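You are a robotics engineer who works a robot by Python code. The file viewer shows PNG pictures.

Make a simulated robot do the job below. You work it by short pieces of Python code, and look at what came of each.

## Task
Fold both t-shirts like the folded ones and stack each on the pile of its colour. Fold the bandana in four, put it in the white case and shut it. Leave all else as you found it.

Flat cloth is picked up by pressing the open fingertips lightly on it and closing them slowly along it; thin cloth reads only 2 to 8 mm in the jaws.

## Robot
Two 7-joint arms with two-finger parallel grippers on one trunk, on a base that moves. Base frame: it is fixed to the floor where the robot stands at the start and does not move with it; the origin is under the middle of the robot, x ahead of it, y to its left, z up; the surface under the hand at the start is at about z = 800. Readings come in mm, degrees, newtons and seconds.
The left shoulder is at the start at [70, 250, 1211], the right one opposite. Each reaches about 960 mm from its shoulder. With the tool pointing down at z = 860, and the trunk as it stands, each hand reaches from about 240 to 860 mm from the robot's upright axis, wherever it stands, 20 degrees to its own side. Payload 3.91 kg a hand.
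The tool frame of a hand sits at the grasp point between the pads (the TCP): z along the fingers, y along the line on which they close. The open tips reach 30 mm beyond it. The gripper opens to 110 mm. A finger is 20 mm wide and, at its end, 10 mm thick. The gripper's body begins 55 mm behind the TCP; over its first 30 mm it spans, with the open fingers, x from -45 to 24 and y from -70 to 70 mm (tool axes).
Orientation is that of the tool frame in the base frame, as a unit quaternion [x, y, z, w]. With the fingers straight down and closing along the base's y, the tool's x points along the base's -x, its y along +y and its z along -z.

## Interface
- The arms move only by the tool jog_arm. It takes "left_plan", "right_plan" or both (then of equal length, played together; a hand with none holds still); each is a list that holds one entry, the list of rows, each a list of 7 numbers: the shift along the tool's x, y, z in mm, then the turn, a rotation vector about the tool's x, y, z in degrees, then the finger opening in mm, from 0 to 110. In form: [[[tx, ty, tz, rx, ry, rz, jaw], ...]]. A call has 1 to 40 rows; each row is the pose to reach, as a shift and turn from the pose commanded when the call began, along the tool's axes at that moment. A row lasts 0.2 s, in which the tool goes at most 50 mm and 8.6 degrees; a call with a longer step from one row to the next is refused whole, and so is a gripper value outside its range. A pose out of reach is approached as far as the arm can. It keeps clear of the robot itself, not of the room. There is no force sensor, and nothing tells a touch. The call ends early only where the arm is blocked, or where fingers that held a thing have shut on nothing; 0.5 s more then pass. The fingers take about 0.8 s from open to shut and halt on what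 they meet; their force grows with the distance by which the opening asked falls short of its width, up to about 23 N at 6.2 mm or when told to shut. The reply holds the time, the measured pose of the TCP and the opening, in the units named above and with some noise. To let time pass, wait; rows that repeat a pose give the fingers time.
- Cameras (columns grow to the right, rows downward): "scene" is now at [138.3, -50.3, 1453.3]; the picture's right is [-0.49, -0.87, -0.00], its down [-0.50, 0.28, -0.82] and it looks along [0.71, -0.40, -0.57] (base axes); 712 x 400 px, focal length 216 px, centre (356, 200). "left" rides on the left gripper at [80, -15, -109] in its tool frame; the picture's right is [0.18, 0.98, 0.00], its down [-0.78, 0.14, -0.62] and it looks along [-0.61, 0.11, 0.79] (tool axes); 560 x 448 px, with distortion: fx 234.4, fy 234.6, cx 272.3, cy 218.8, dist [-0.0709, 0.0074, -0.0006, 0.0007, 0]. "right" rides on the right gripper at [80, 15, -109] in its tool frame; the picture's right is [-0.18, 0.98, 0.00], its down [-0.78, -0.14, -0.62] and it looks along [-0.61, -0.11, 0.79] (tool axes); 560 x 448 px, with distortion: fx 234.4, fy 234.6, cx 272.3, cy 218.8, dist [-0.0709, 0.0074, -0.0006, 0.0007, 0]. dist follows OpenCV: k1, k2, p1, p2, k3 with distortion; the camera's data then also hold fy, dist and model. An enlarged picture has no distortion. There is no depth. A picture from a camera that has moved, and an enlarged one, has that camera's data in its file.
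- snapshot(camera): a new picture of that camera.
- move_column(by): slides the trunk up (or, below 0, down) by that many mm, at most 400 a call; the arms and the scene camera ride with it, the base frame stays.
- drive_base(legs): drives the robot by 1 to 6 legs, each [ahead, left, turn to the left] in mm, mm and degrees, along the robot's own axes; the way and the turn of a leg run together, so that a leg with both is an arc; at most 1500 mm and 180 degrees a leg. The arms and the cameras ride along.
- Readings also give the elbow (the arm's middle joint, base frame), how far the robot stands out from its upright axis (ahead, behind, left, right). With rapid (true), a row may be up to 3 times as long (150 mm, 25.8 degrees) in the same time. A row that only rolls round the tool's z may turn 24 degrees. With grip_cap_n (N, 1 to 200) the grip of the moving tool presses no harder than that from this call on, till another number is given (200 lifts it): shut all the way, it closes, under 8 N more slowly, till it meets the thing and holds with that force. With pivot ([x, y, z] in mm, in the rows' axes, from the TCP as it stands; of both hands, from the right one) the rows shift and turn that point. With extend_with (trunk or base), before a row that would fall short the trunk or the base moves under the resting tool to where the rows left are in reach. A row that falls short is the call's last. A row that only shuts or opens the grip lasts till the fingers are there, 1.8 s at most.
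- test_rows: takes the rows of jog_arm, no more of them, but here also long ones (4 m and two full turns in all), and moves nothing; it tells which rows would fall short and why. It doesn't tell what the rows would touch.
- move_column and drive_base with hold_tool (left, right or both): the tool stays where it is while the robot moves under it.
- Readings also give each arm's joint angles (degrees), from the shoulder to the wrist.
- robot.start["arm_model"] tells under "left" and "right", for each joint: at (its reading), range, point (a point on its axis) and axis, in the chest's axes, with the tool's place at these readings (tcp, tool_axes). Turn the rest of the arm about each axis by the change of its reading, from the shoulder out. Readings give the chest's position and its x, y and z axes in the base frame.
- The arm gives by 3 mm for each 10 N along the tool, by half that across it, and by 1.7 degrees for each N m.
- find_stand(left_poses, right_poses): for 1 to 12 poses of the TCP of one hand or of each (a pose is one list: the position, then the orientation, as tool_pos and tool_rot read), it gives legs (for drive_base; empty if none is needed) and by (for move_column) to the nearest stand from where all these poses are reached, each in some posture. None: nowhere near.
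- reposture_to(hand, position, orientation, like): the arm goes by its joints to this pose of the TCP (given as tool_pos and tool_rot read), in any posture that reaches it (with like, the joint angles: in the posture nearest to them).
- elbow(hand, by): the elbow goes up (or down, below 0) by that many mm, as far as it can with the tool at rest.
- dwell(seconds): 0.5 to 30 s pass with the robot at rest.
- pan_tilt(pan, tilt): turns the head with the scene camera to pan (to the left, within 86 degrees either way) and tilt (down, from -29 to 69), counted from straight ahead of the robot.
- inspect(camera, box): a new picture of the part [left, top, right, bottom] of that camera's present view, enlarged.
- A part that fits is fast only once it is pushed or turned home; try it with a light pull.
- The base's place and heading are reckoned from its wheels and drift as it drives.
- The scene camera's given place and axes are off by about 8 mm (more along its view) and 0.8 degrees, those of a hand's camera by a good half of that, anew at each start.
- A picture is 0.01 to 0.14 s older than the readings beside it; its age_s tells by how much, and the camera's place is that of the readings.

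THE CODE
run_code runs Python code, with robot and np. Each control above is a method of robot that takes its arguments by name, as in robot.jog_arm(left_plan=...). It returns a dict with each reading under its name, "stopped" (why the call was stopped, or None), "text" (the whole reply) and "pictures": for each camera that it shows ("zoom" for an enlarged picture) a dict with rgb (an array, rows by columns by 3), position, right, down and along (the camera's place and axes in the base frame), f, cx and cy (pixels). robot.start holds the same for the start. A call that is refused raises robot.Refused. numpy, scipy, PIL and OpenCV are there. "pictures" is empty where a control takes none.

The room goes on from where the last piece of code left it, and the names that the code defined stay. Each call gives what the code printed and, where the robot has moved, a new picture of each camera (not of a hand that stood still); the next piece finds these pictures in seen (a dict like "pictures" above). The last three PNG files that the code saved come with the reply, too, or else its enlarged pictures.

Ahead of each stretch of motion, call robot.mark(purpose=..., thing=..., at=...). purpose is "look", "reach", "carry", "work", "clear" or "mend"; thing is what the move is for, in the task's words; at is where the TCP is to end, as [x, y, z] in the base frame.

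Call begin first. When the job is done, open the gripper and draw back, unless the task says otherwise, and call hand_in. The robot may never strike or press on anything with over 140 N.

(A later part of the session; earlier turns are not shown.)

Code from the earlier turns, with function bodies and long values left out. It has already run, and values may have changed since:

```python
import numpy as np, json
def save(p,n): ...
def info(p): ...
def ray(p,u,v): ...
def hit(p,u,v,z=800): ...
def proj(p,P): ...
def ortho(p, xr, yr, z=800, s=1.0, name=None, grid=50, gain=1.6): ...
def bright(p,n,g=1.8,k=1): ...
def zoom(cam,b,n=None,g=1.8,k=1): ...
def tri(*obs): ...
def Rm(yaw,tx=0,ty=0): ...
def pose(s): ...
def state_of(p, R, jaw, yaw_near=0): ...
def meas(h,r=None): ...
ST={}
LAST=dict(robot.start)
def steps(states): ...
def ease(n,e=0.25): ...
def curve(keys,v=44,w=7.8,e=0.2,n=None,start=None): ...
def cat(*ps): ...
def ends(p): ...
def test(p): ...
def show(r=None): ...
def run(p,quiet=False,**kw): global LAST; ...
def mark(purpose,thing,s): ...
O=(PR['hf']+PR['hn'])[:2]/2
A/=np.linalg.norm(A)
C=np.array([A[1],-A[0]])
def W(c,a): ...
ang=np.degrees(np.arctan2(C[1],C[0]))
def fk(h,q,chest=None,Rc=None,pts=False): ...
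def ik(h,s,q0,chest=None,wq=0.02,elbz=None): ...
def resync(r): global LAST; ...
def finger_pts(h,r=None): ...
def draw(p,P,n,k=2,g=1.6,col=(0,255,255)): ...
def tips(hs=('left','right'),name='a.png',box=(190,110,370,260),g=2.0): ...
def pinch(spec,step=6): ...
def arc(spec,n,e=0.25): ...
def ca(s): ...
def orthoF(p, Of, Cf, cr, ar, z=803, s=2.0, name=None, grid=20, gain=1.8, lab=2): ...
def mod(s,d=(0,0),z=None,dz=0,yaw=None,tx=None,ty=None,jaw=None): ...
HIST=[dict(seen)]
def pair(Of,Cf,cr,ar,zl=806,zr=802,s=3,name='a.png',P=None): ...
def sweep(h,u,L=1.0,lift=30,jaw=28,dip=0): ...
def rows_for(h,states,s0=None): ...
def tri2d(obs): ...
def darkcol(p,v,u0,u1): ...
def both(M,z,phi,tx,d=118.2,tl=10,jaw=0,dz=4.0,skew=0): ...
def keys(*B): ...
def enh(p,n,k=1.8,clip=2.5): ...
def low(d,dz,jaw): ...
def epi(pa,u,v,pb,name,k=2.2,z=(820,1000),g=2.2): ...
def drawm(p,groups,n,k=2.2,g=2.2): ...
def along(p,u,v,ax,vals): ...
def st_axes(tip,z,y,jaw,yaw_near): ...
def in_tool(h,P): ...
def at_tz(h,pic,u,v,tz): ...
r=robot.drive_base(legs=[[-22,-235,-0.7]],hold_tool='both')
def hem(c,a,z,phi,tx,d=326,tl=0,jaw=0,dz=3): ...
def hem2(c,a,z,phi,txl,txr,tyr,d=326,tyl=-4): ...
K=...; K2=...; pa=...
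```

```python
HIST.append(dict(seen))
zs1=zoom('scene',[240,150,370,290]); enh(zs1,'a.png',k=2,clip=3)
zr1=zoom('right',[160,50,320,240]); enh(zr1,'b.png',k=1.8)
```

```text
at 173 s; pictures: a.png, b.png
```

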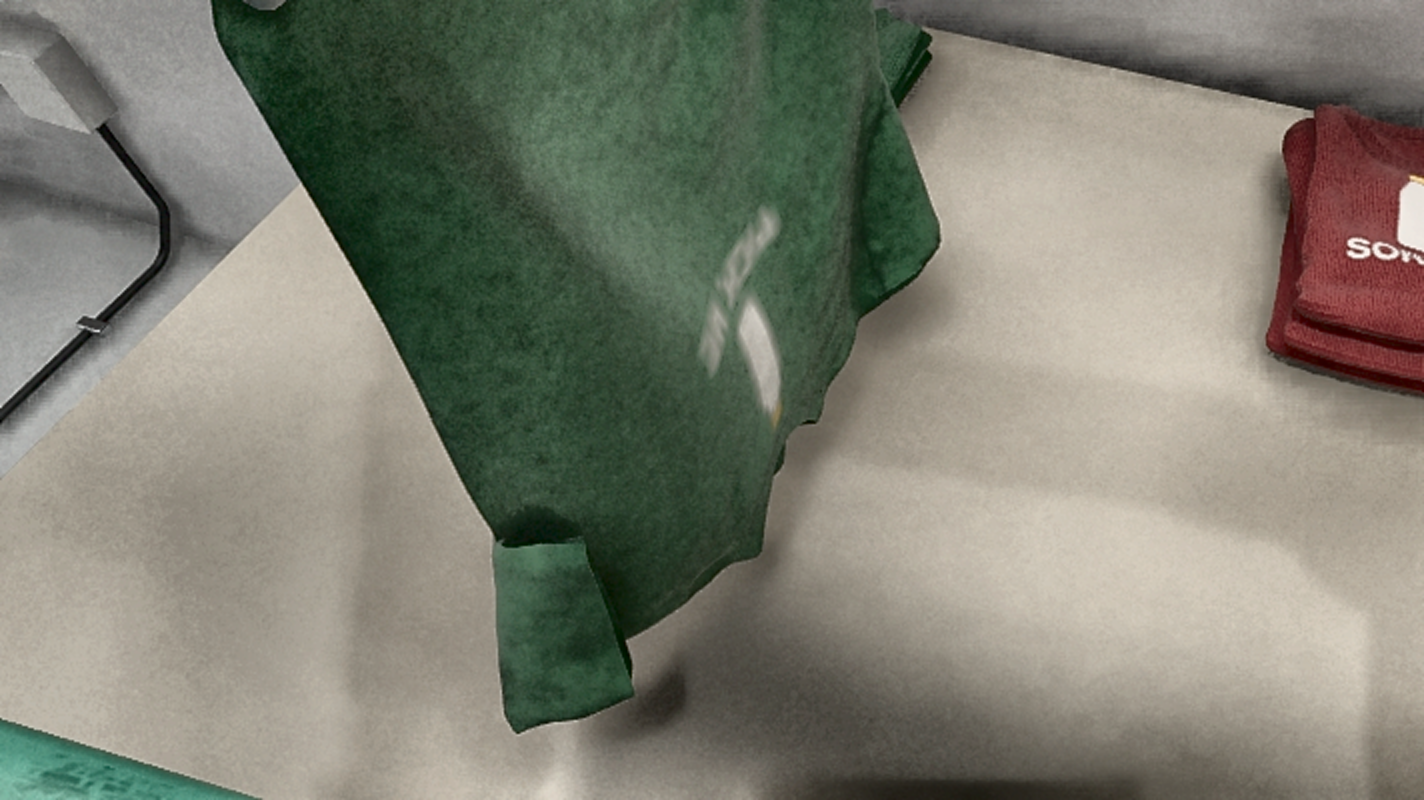

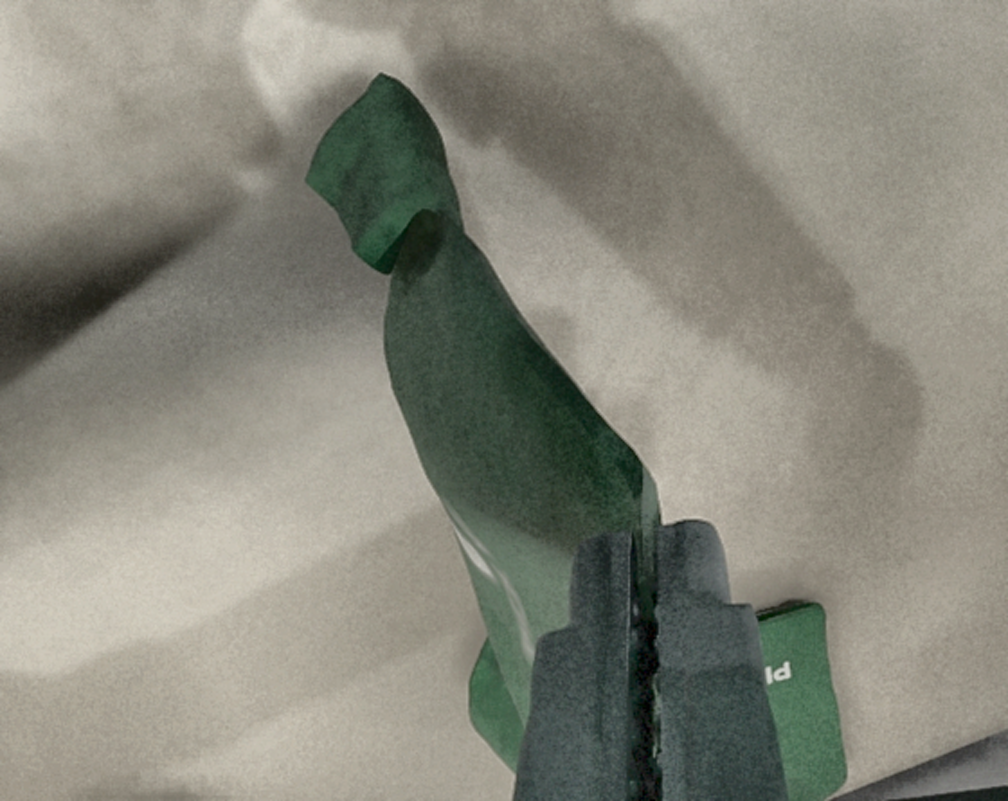

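```python
K2=[hem2(20,476,1272,ang,0,-20,0,d=327),hem2(16,440,1240,ang,-3,-16,0,d=328),hem2(22,350,1158,ang,-10,-6,0,d=329),hem2(28,250,1060,ang,-16,6,0,d=330),hem2(28,90,898,ang,-24,22,0,d=330),hem2(28,32,836,ang,-27,27,-2,d=330),hem2(28,8,820,ang,-28,28,-2,d=330)]
p=curve(keys(*K2),v=38,e=0.15); t=test(p)
if 'every row' in t['text']:
    mark('carry','green t-shirt',p['left'][-1]); run(p); zz=zoom('scene',[270,170,500,340]); orthoF(zz,O,C,(-280,330),(-60,520),name='a.png',s=1.7,gain=2.2)
```

```text
22 rows: every row is in reach
left tip [639.8 -83.1 821.  175.6 -28.   -4.1   2.7] err [ 1.8 -1.6 -0.5  0.3  0.  -0.1] J [73, -10, -105, 43, -68, 52, 37] elb [446, 293, 1148]
right tip [ 309.5  -56.8  817.6 -364.6   27.7   -2.     2.7] err [ 0.4 -2.1 -0.9  0.  -0.3  0. ] J [88, 13, -139, 127, 70, -78, 124] elb [467, -198, 1241]
t 178.4 base [6.7, 134.7, 0.1] chest [10.5, 129.2, 1269.7] stopped None
at 180 s; pictures: scene, right, left, a.png
```

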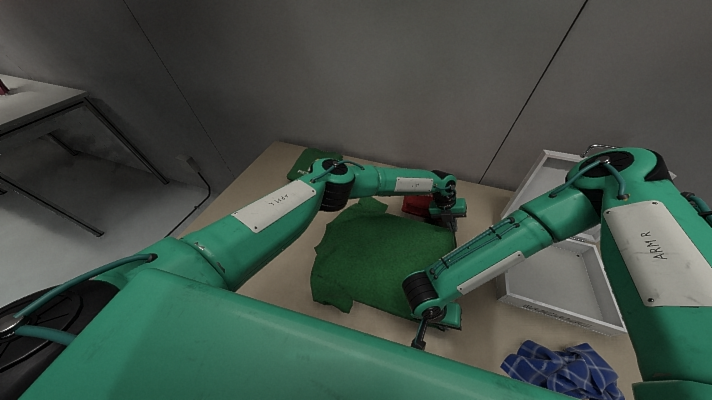

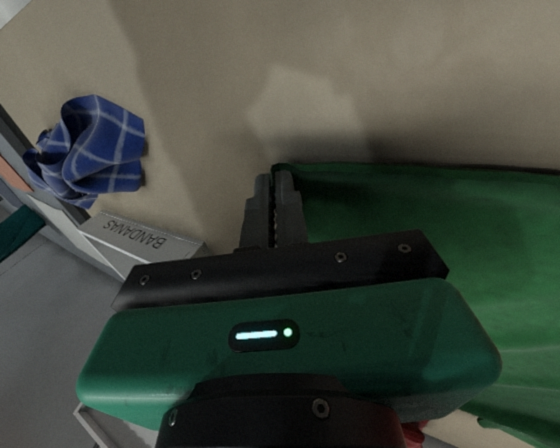

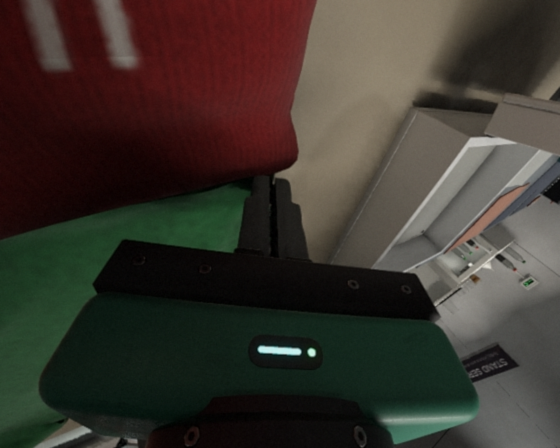

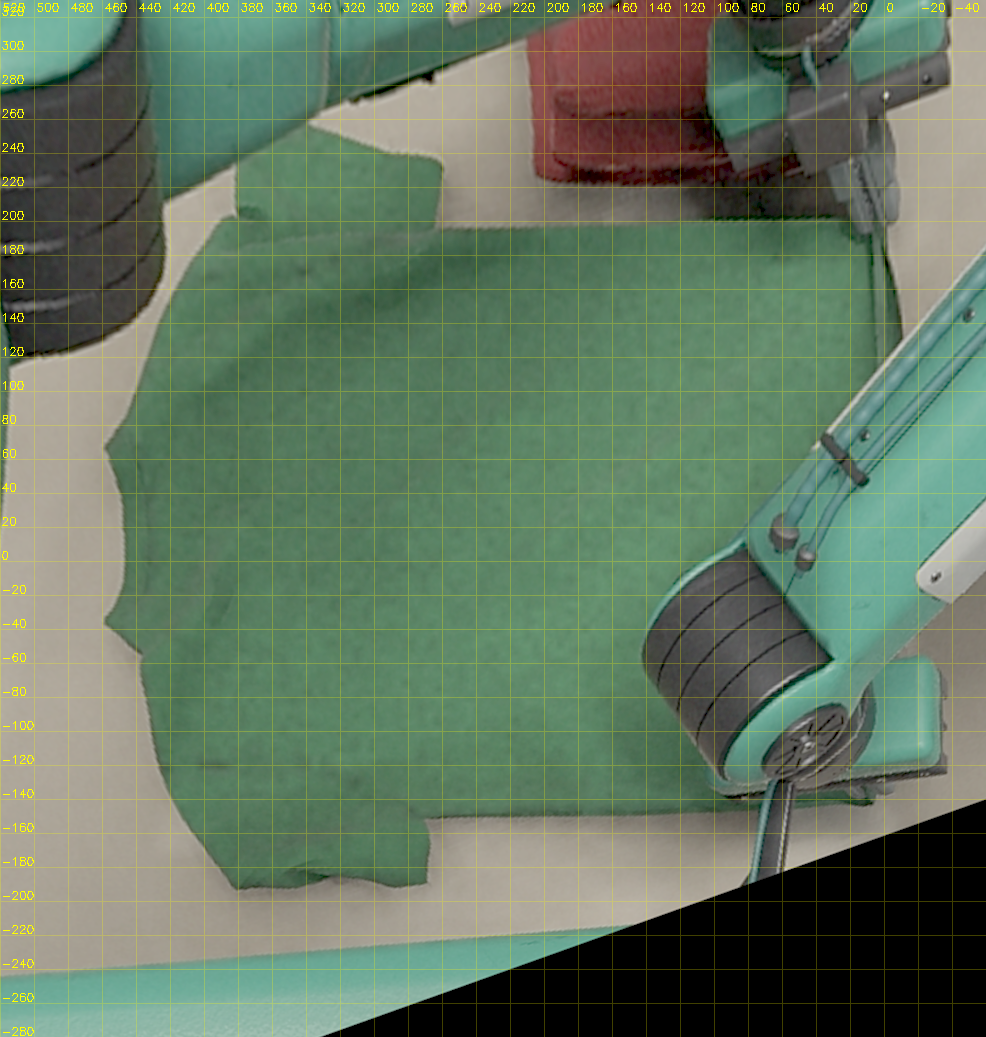

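```python
HIST.append(dict(seen))
p1=curve(keys(hem2(28,4,818,ang,18,-18,-1,d=330,tyl=-2)),w=8,e=0.2)
old=dict(ST); ST.update(ends(p1))
p2={h:sweep(h,-A,L=0.7,lift=38,jaw=26,dip=4) for h in p1}; ST.update(old)
t=test(cat(p1,p2))
if 'every row' in t['text']:
    mark('carry','green t-shirt',p1['left'][-1]); run(p1,quiet=True); mark('clear','green t-shirt',p2['left'][-1]); run(p2); zz=zoom('scene',[270,170,500,340]); orthoF(zz,O,C,(-280,330),(-60,520),name='a.png',s=1.7,gain=2.2)
```

```text
15 rows: left hand would fall short: row 5, 6, 7, 8, 9, 10, 11, 12, 13, 14, 15 (row 5: joint 2 at its end (1 is at the shoulder); short by 6.0 mm and 9.0 degrees; no clear posture reaches the last pose from here; it does with the base 71.0 mm ahead and -71.0 to the left; it does with the tool turned by [-23.0, -19.0, 1.0] degrees about the base axes; with extend_with the robot looks for a place from which the rows are in reach)
at 180 s; pictures: scene
```

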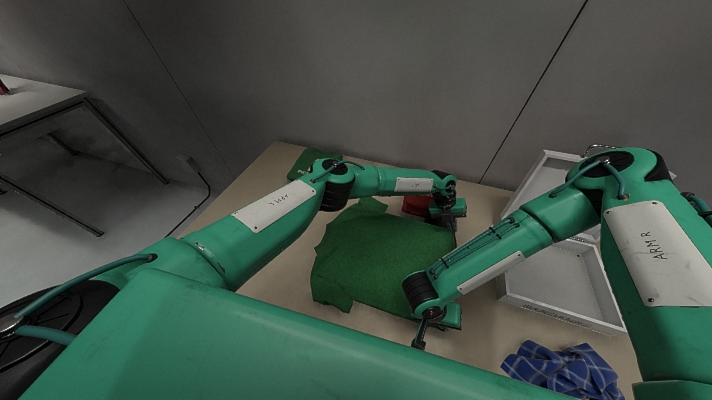

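```python
for txl,tyl in((5,28),(0,25),(-8,22)):
    p1=curve(keys(hem2(28,4,820,ang,txl,-15,-1,d=330,tyl=tyl)),w=8,e=0.2)
    old=dict(ST); ST.update(ends(p1))
    p2={h:sweep(h,-A,L=0.6,lift=38,jaw=26,dip=4) for h in p1}; ST.update(old)
    t=test(cat(p1,p2))
    if 'every row' in t['text']:
        mark('carry','green t-shirt',p1['left'][-1]); run(p1,quiet=True); mark('clear','green t-shirt',p2['left'][-1]); run(p2); zz=zoom('scene',[270,170,500,340]); orthoF(zz,O,C,(-280,330),(-60,520),name='a.png',s=1.7,gain=2.2); break
```

```text
15 rows: every row is in reach
left tip [ 635.7 -135.5  858.7  175.5    0.    27.9   32. ] err [ 1.9 -2.1 -0.8  0.2  0.  -0.1] J [77, -23, -111, 51, -119, 64, 83] elb [425, 208, 1181]
right tip [ 305.8 -108.3  855.8 -364.6   -0.2   -1.3   32.8] err [ 0.9 -1.8 -0.7  0.1 -0.2 -0.3] J [80, 58, -124, 141, 50, -70, 98] elb [297, -449, 1218]
t 184.0 base [6.7, 134.8, 0.1] chest [10.0, 127.2, 1269.6] stopped None
at 184 s; pictures: scene, right, left, a.png
```

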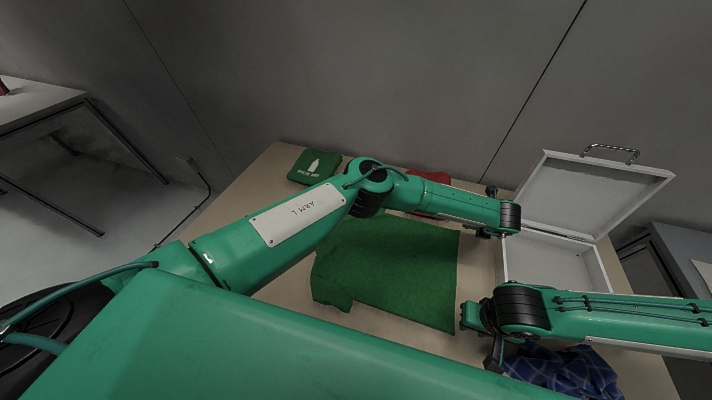

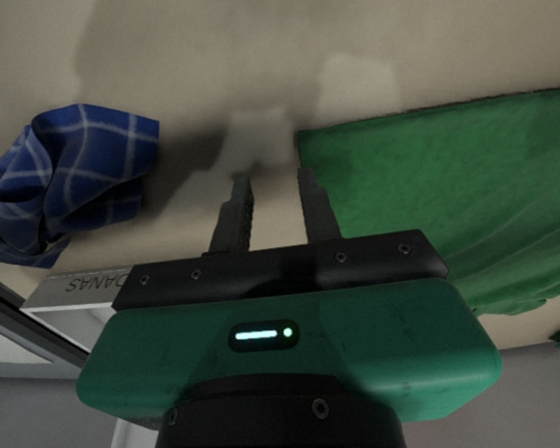

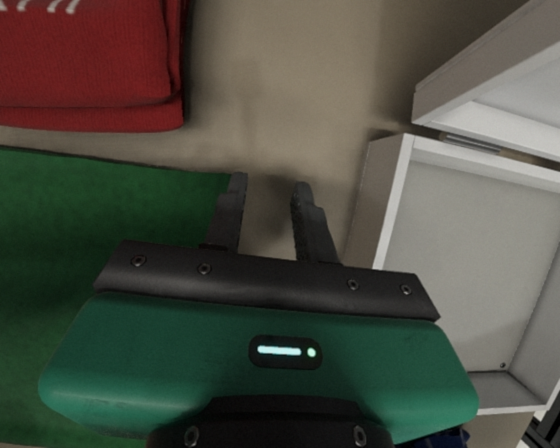

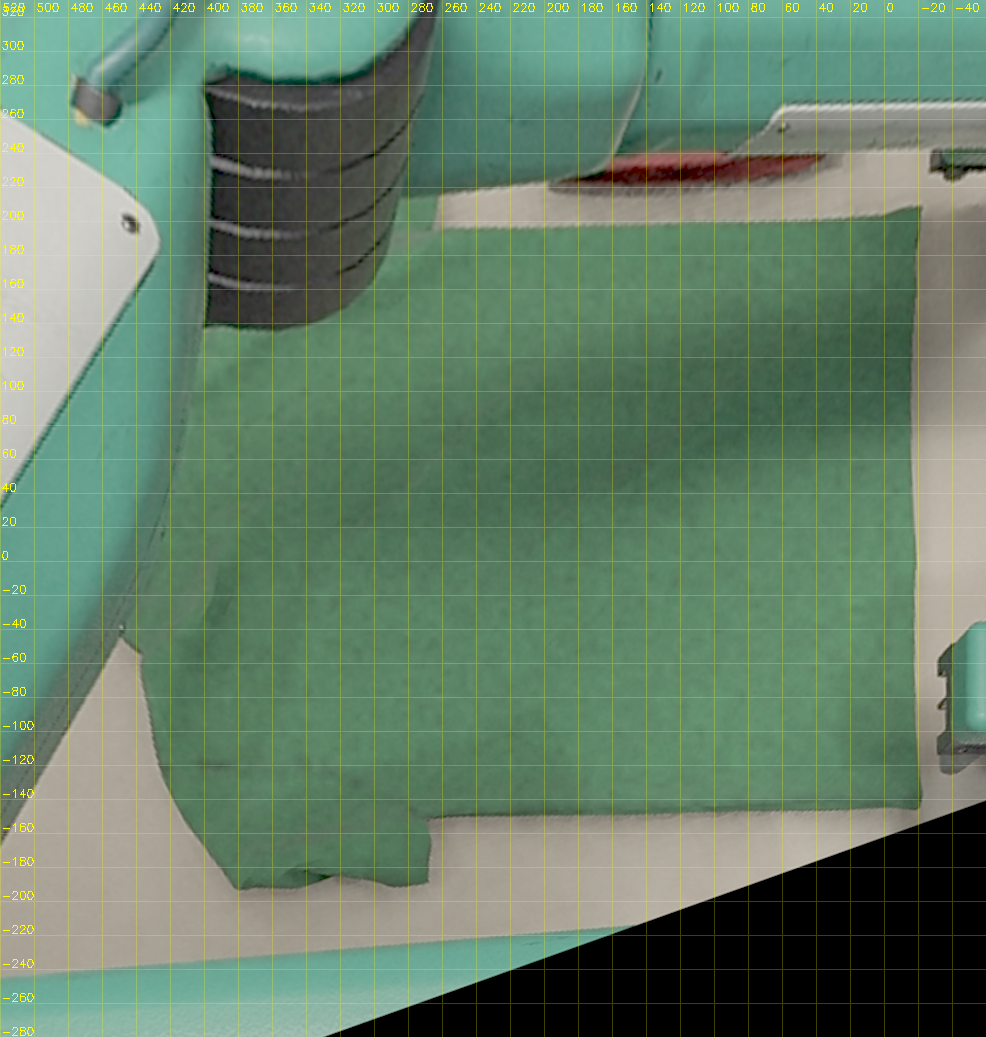

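```python
HIST.append(dict(seen)); show()
gl=W(232,335); gr=W(182,4)
p=curve({'left':[[*W(205,120),930,140,0,14,36],[*gl,868,90+ang,0,0,40]],'right':[[*W(-20,-30),885,-325,0,0,36],[*gr,862,-270+ang,0,0,40]]},e=0.2)
t=test(p)
if 'every row' in t['text']:
    mark('reach','green t-shirt',p['left'][-1]); run(p)
    zz=zoom('scene',[270,170,500,340]); orthoF(zz,O,C,(-280,330),(-60,520),name='a.png',s=1.7,gain=2.2)
    enh(zoom('left',[160,20,440,240]),'b.png',k=2)
```

```text
left tip [ 635.7 -135.5  858.7  175.5    0.    27.9   32. ] err [ 1.9 -2.1 -0.8  0.2  0.  -0.1] J [77, -23, -111, 51, -119, 64, 83] elb [425, 208, 1181]
right tip [ 305.8 -108.3  855.8 -364.6   -0.2   -1.3   32.8] err [ 0.9 -1.8 -0.7  0.1 -0.2 -0.3] J [80, 58, -124, 141, 50, -70, 98] elb [297, -449, 1218]
t 184.0 base [6.7, 134.8, 0.1] chest [10.0, 127.2, 1269.6] stopped None
16 rows: every row is in reach
left tip [704.4 239.9 868.2  85.4   0.1  -0.1  41. ] err [ 1.  -1.3  0.2  0.   0.1 -0.1] J [82, 19, -105, 67, -90, 71, -45] elb [455, 491, 1213]
right tip [ 627.5  -86.6  861.6 -274.6   -0.1    0.2   38.6] err [ 0.7 -2.  -0.4  0.  -0.1  0.2] J [90, 35, -119, 89, 91, -62, -32] elb [413, -335, 1261]
t 187.7 base [6.7, 134.7, 0.1] chest [10.9, 129.5, 1269.0] stopped None
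at 188 s; pictures: scene, right, left, a.png, b.png
```

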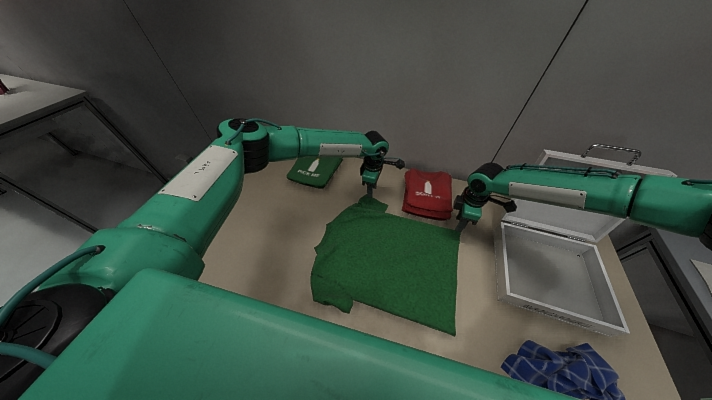

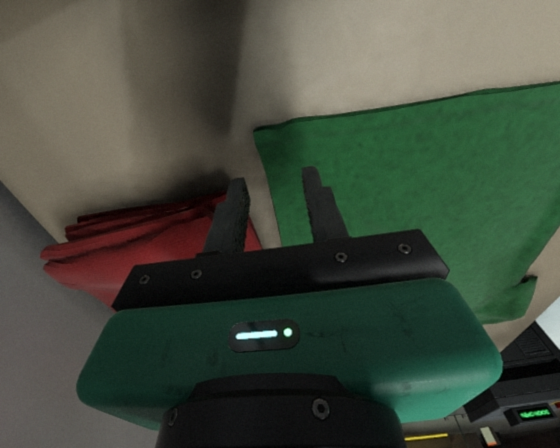

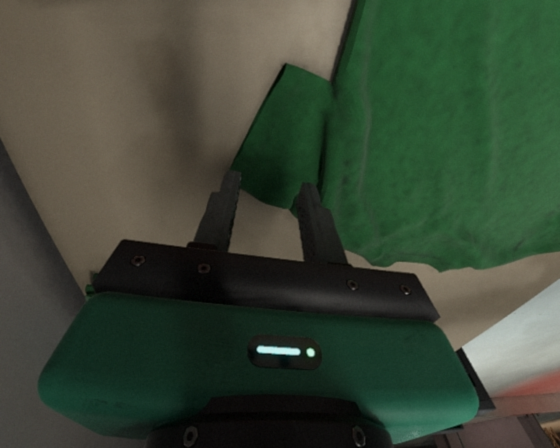

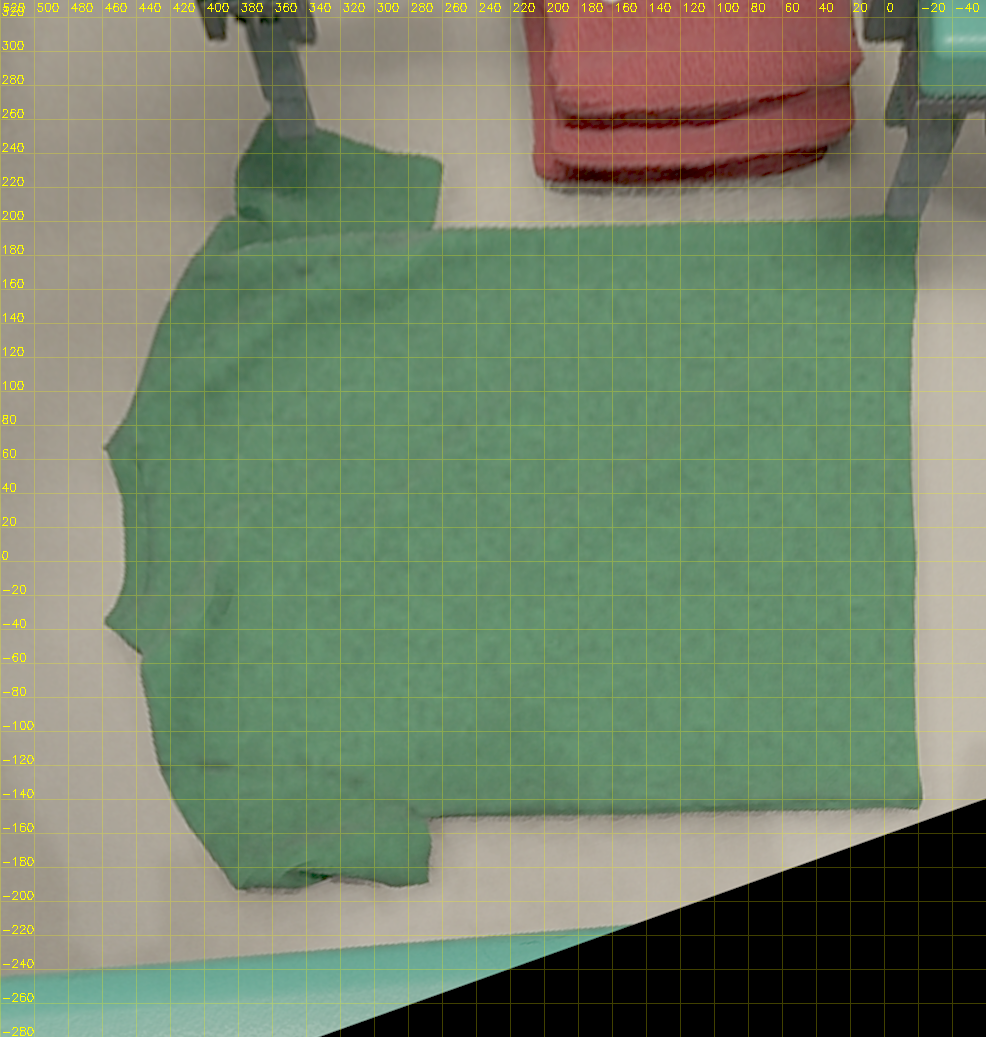

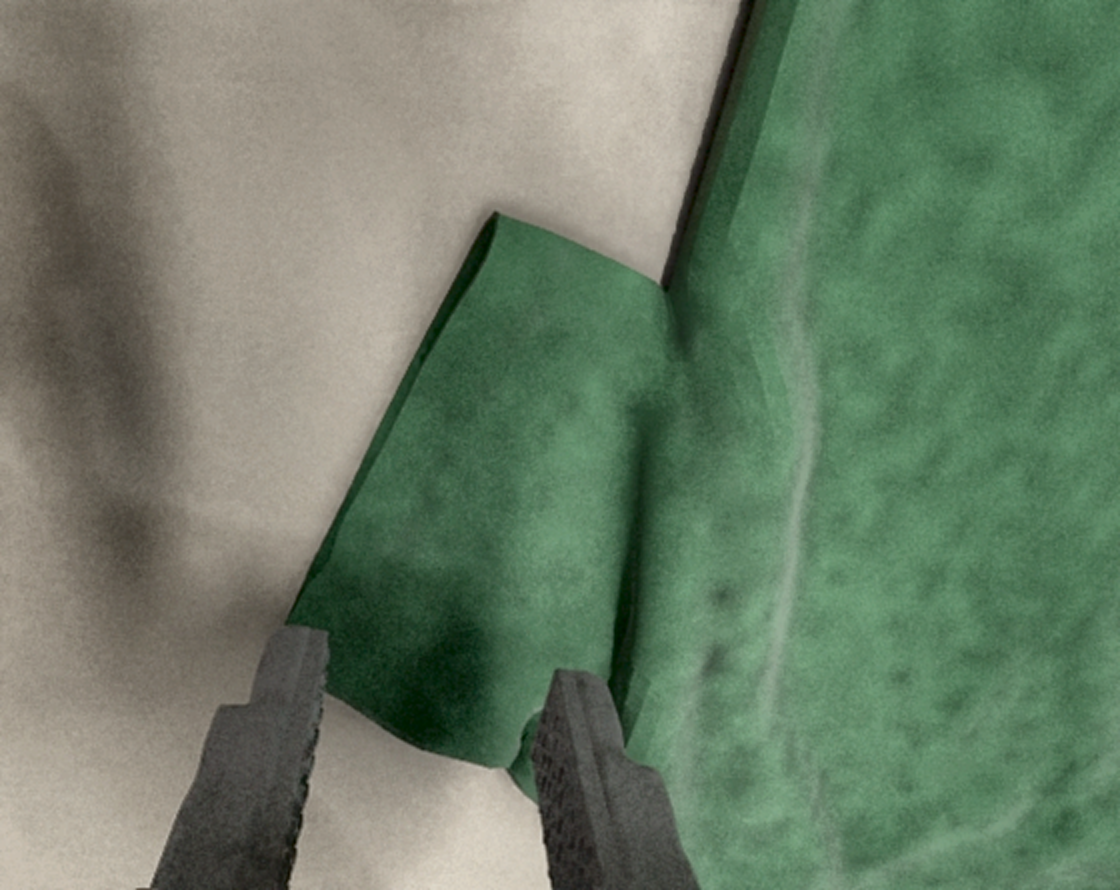

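```python
HIST.append(dict(seen))
orthoF(seen['left'],O,C,(120,320),(220,460),z=807,s=3,name='a.png',gain=2.2)
orthoF(seen['right'],O,C,(100,300),(-80,120),z=800,s=3,name='b.png',gain=2.2)
print(tri((seen['left'],286,64),(zz,*proj(zz,np.r_[W(236,260),803]))))
```

```text
(array([700.4, 168.5, 804.5]), [2.3, 2.3])
at 188 s; pictures: a.png, b.png
```

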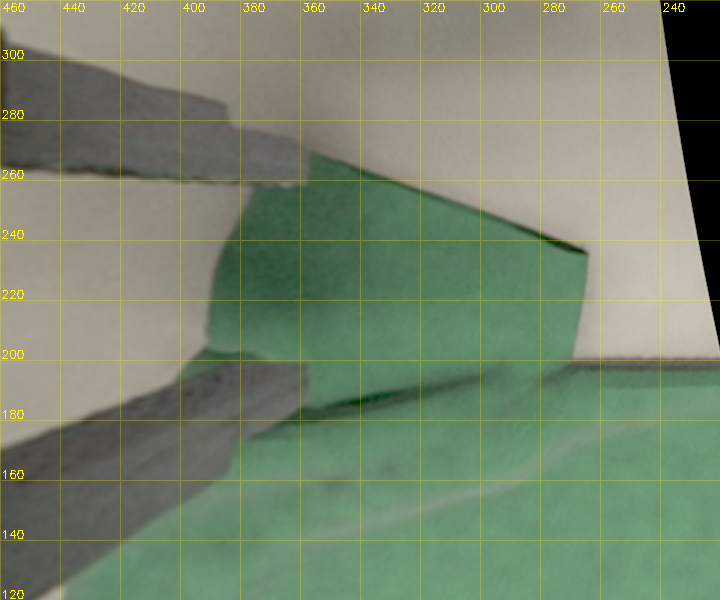

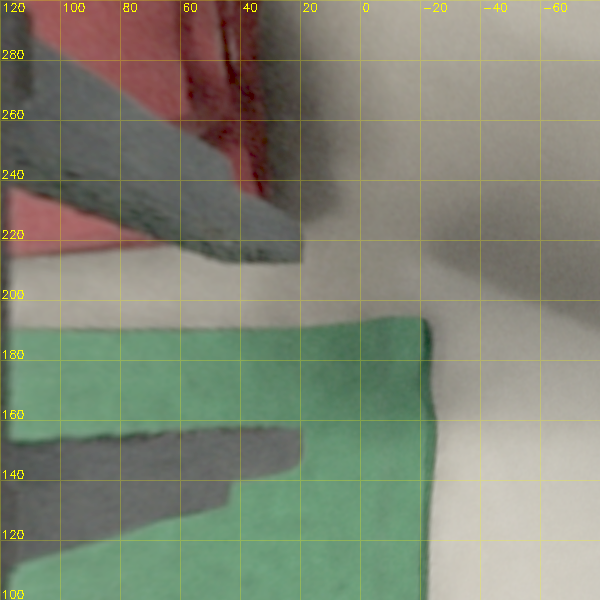

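```python
def land(spec,jaw=36,v=18):
    """spec: hand -> (xy, z); go straight down onto the cloth"""
    return curve({h:[np.r_[xy,z+26,ST[h][3:6],jaw],np.r_[xy,z,ST[h][3:6],jaw]] for h,(xy,z) in spec.items()},v=v,e=0.35)
p=land({'left':(W(247,358),802),'right':(W(169,0),797)})
mark('reach','green t-shirt',p['left'][-1]); run(p); tips(box=(200,135,350,240),name='a.png')
errs={h:meas(h)[2]-ST[h][2] for h in p}; print(errs)
if min(errs.values())>1.5:
    p=pinch({h:(-17*C,meas(h)[2]-3.5) for h in p}); mark('work','green t-shirt',p['left'][-1]); run(p); tips(box=(200,135,350,240),name='b.png')
```

```text
left tip [721.7 261.5 806.4  85.4   0.1  -0.1  34.7] err [ 1.4 -1.4  4.4  0.   0.1 -0.1] J [77, 16, -106, 57, -90, 67, -52] elb [452, 475, 1173]
right tip [ 614.4  -89.3  801.1 -274.6   -0.1    0.2   35.9] err [ 0.9 -1.8  4.1  0.  -0.1  0.2] J [85, 34, -121, 86, 88, -57, -31] elb [416, -327, 1228]
t 189.5 base [6.7, 134.7, 0.1] chest [9.0, 129.3, 1266.0] stopped None
{'left': np.float64(4.400060005400633), 'right': np.float64(4.100300025802198)}
left tip [705.4 262.6 806.1  85.2   0.2  -0.2   5.5] err [ 2.  -1.7  3.2 -0.1  0.2 -0.2] J [78, 18, -107, 62, -92, 66, -49] elb [450, 489, 1180]
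right tip [ 599.3  -87.4  801.4 -274.5    0.3   -0.     5.5] err [ 2.8 -1.2  3.8  0.2  0.3 -0. ] J [85, 35, -121, 90, 85, -56, -28] elb [412, -334, 1231]
t 191.2 base [6.7, 134.8, 0.1] chest [10.0, 129.5, 1268.6] stopped None
at 191 s; pictures: scene, right, left, a.png, b.png
```

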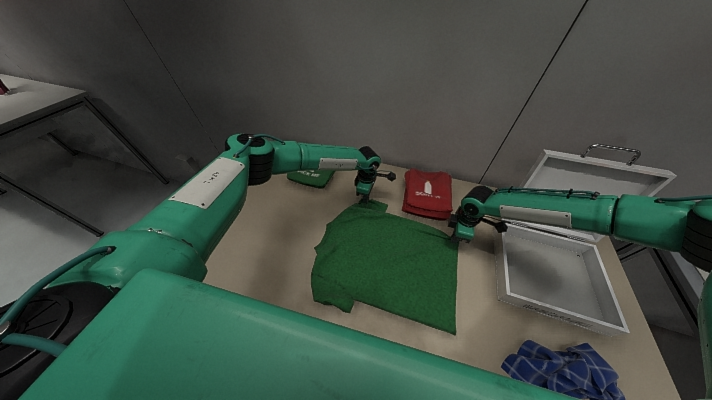

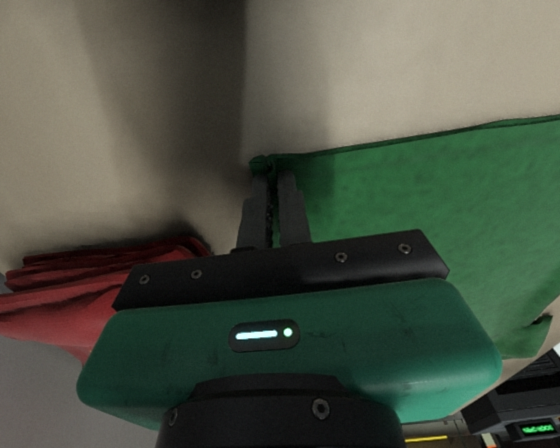

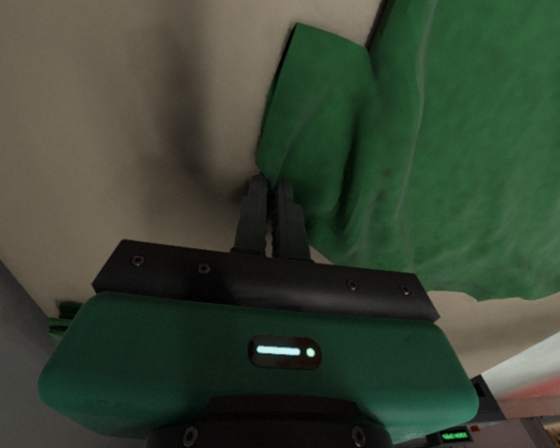

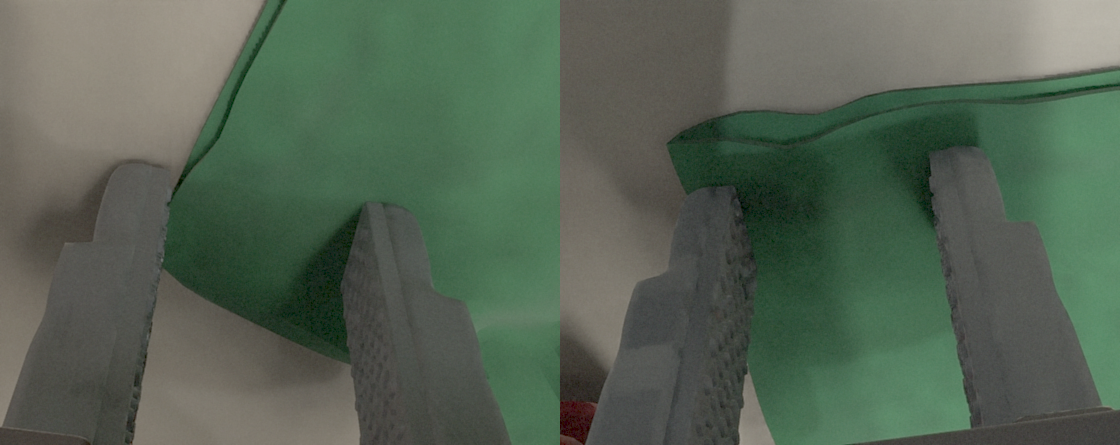

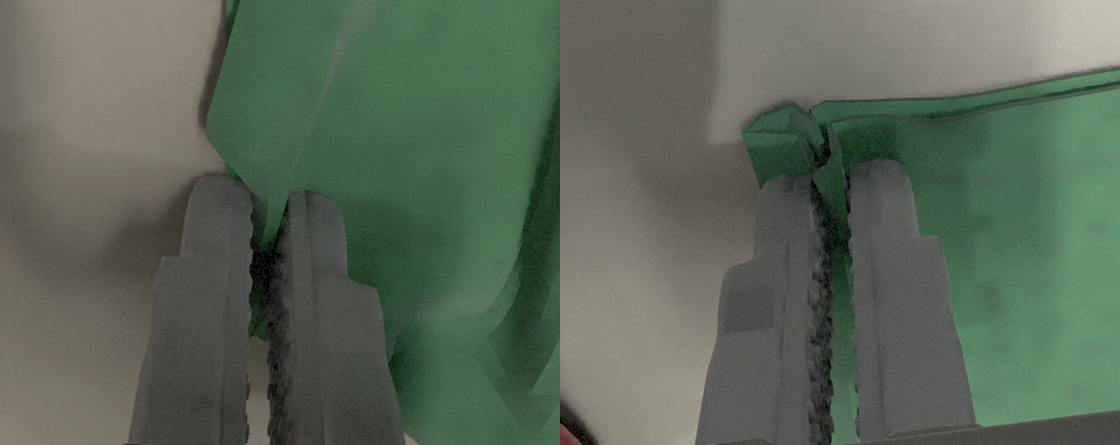

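```python
n=14; t_=ease(n,0.25); th=np.pi*t_
L=[];R_=[]
sl,sr=ST['left'].copy(),ST['right'].copy()
for f,q in zip(t_,th):
    r=112+18*min(1,q/0.7)-4*max(0,(f-0.6)/0.4)
    L.append(np.r_[W(118+r*np.cos(q),358-14*min(1,q/0.9)),sl[2]+(822-sl[2])*f+0.88*r*np.sin(q),sl[3],30*f,8*f,0])
    R_.append(np.r_[W(116+36*np.cos(q),1),sr[2]+(816-sr[2])*f+33*np.sin(q),sr[3],35*f,0,0])
p={'left':np.array(L),'right':np.array(R_)}; t=test(p)
if 'every row' in t['text']:
    mark('work','green t-shirt',L[-1]); run(p); zz=zoom('scene',[270,170,500,340]); orthoF(zz,O,C,(-220,220),(-60,520),name='a.png',s=2,gain=2.2)
```

```text
14 rows: every row is in reach
left tip [466.  268.3 822.   85.2  29.8   7.7   5.1] err [ 1.  -1.5  0.  -0.1 -0.2 -0.3] J [71, 44, -117, 126, -160, 62, 10] elb [355, 645, 1163]
right tip [ 526.   -80.7  815.8 -274.8   34.9   -0.2    5.1] err [ 1.2 -1.4 -0.2 -0.1 -0.1 -0.2] J [77, 44, -124, 119, 19, -67, 20] elb [366, -384, 1193]
t 194.9 base [6.7, 134.7, 0.1] chest [9.6, 129.8, 1268.8] stopped None
at 195 s; pictures: scene, right, left, a.png
```

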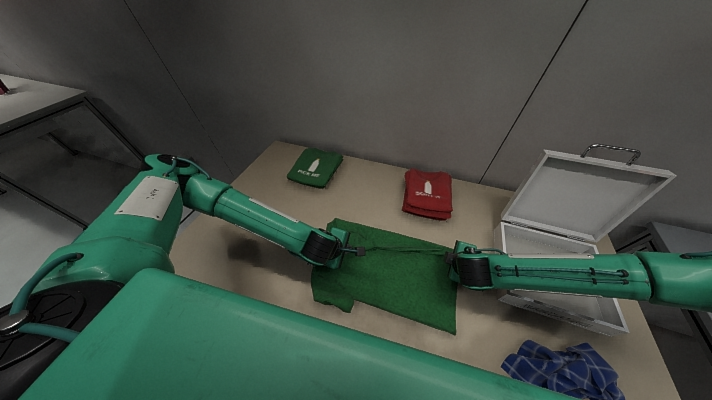

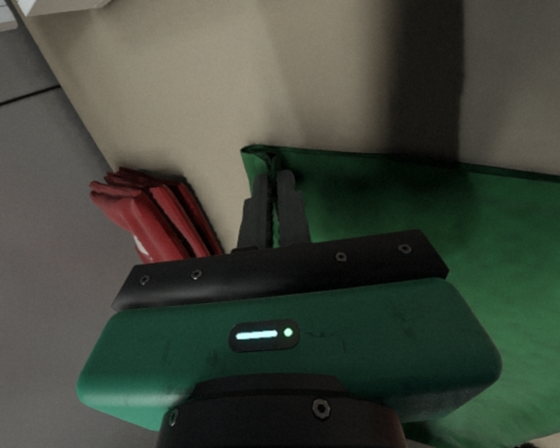

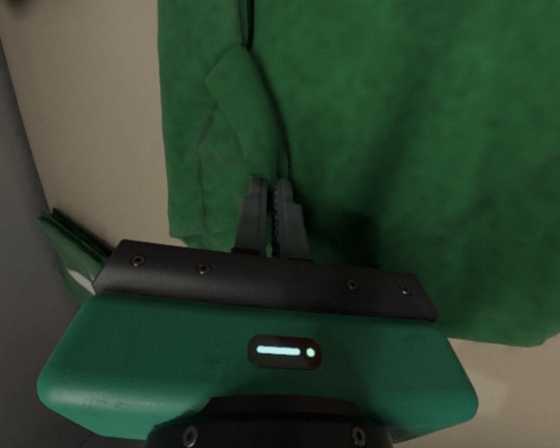

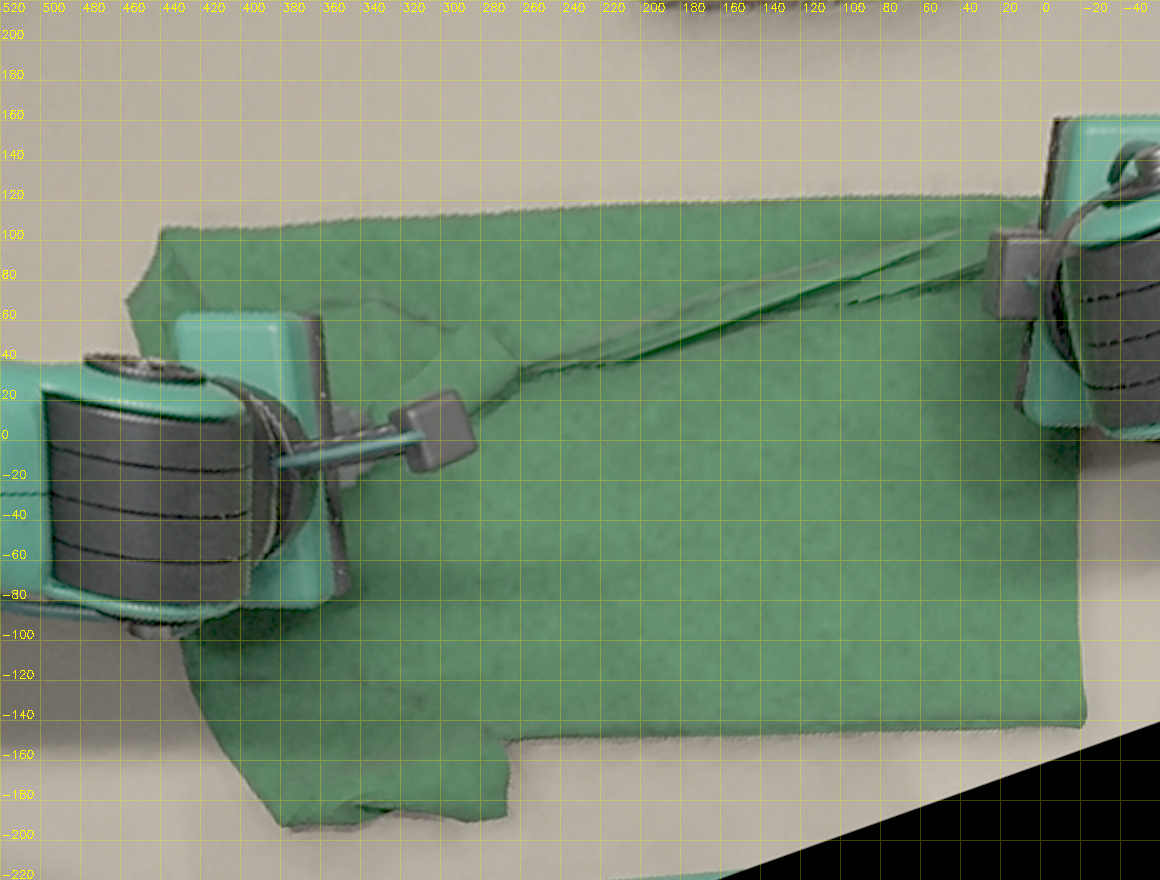

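```python
HIST.append(dict(seen))
p={'left':sweep('left',-C,lift=34,dip=6),'right':sweep('right',-C,lift=34,dip=7)}
t=test(p)
if 'every row' in t['text']:
    mark('clear','green t-shirt',p['left'][-1]); run(p); zz=zoom('scene',[270,170,500,340]); orthoF(zz,O,C,(-220,220),(-60,520),name='a.png',s=2,gain=2.2)
    sl_=robot.snapshot(camera='left')['pictures']['left']; sr_=robot.snapshot(camera='right')['pictures']['right']
    orthoF(sl_,O,C,(-260,140),(200,480),z=806,s=2.2,name='b.png',gain=2.2); orthoF(sr_,O,C,(-200,140),(-80,120),z=800,s=2.2,name='c.png',gain=2.2)
```

```text
7 rows: every row is in reach
Traceback (most recent call last):
  File "code86", line 6, in <module>
    mark('clear','green t-shirt',p['left'][-1]); run(p); zz=zoom('scene',[270,170,500,340]); orthoF(zz,O,C,(-220,220),(-60,520),name='a.png',s=2,gain=2.2)
                                                 ~~~^^^
  File "code6", line 71, in run
    r=robot.jog_arm(**{h+'_plan':[rows_for(h,p[h][i:j])] for h in p},**kw); LAST=r
Refused: row 3 steps farther than a row can; nothing moved
at 195 s; pictures: scene
```

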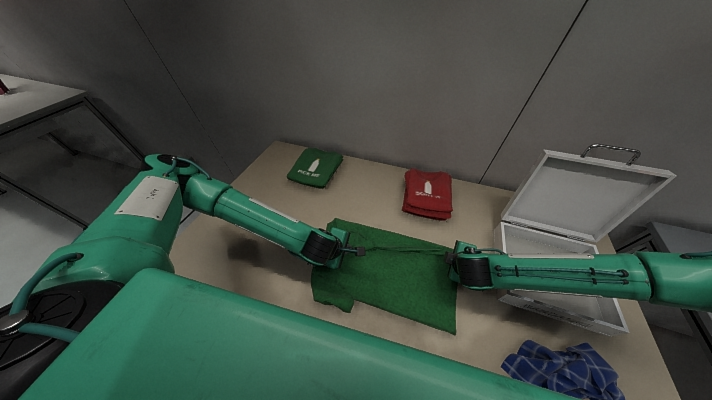

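```python
def sweep(h,u,L=1.0,lift=30,jaw=28,dip=0):
    s=ST[h]; t0=s[4]
    K=[(2,0,16,.95),(8,0,jaw-3,.74),(20,-dip/2,jaw,.52),(36,-dip,jaw,.3),(54,-dip,jaw+2,.1),(70,10,jaw+4,0),(80,lift,jaw+6,0)]
    return np.array([mod(s,np.array(u)*d*L,dz=dz,jaw=j,tx=t0*f) for d,dz,j,f in K])
p={'left':sweep('left',-C,lift=34,dip=6),'right':sweep('right',-C,lift=34,dip=7)}
t=test(p)
if 'every row' in t['text']:
    mark('clear','green t-shirt',p['left'][-1]); run(p); zz=zoom('scene',[270,170,500,340]); orthoF(zz,O,C,(-220,220),(-60,520),name='a.png',s=2,gain=2.2)
    sl_=robot.snapshot(camera='left')['pictures']['left']; sr_=robot.snapshot(camera='right')['pictures']['right']
    orthoF(sl_,O,C,(-260,140),(200,480),z=806,s=2.2,name='b.png',gain=2.2); orthoF(sr_,O,C,(-200,140),(-80,120),z=800,s=2.2,name='c.png',gain=2.2)
```

```text
7 rows: every row is in reach
left tip [386.7 274.  856.6  85.5   0.3   7.9  34.7] err [ 1.4 -2.3  0.6  0.1  0.3 -0.1] J [82, 44, -117, 128, -116, 61, -4] elb [369, 646, 1218]
right tip [ 445.8  -74.2  849.8 -274.8    0.2   -0.    34.7] err [ 0.7 -1.4 -0.2 -0.1  0.2 -0. ] J [89, 45, -123, 120, 70, -62, -4] elb [371, -390, 1252]
t 197.1 base [6.7, 134.7, 0.1] chest [9.7, 129.7, 1269.1] stopped None
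at 197 s; pictures: scene, right, left, a.png, b.png, c.png
```

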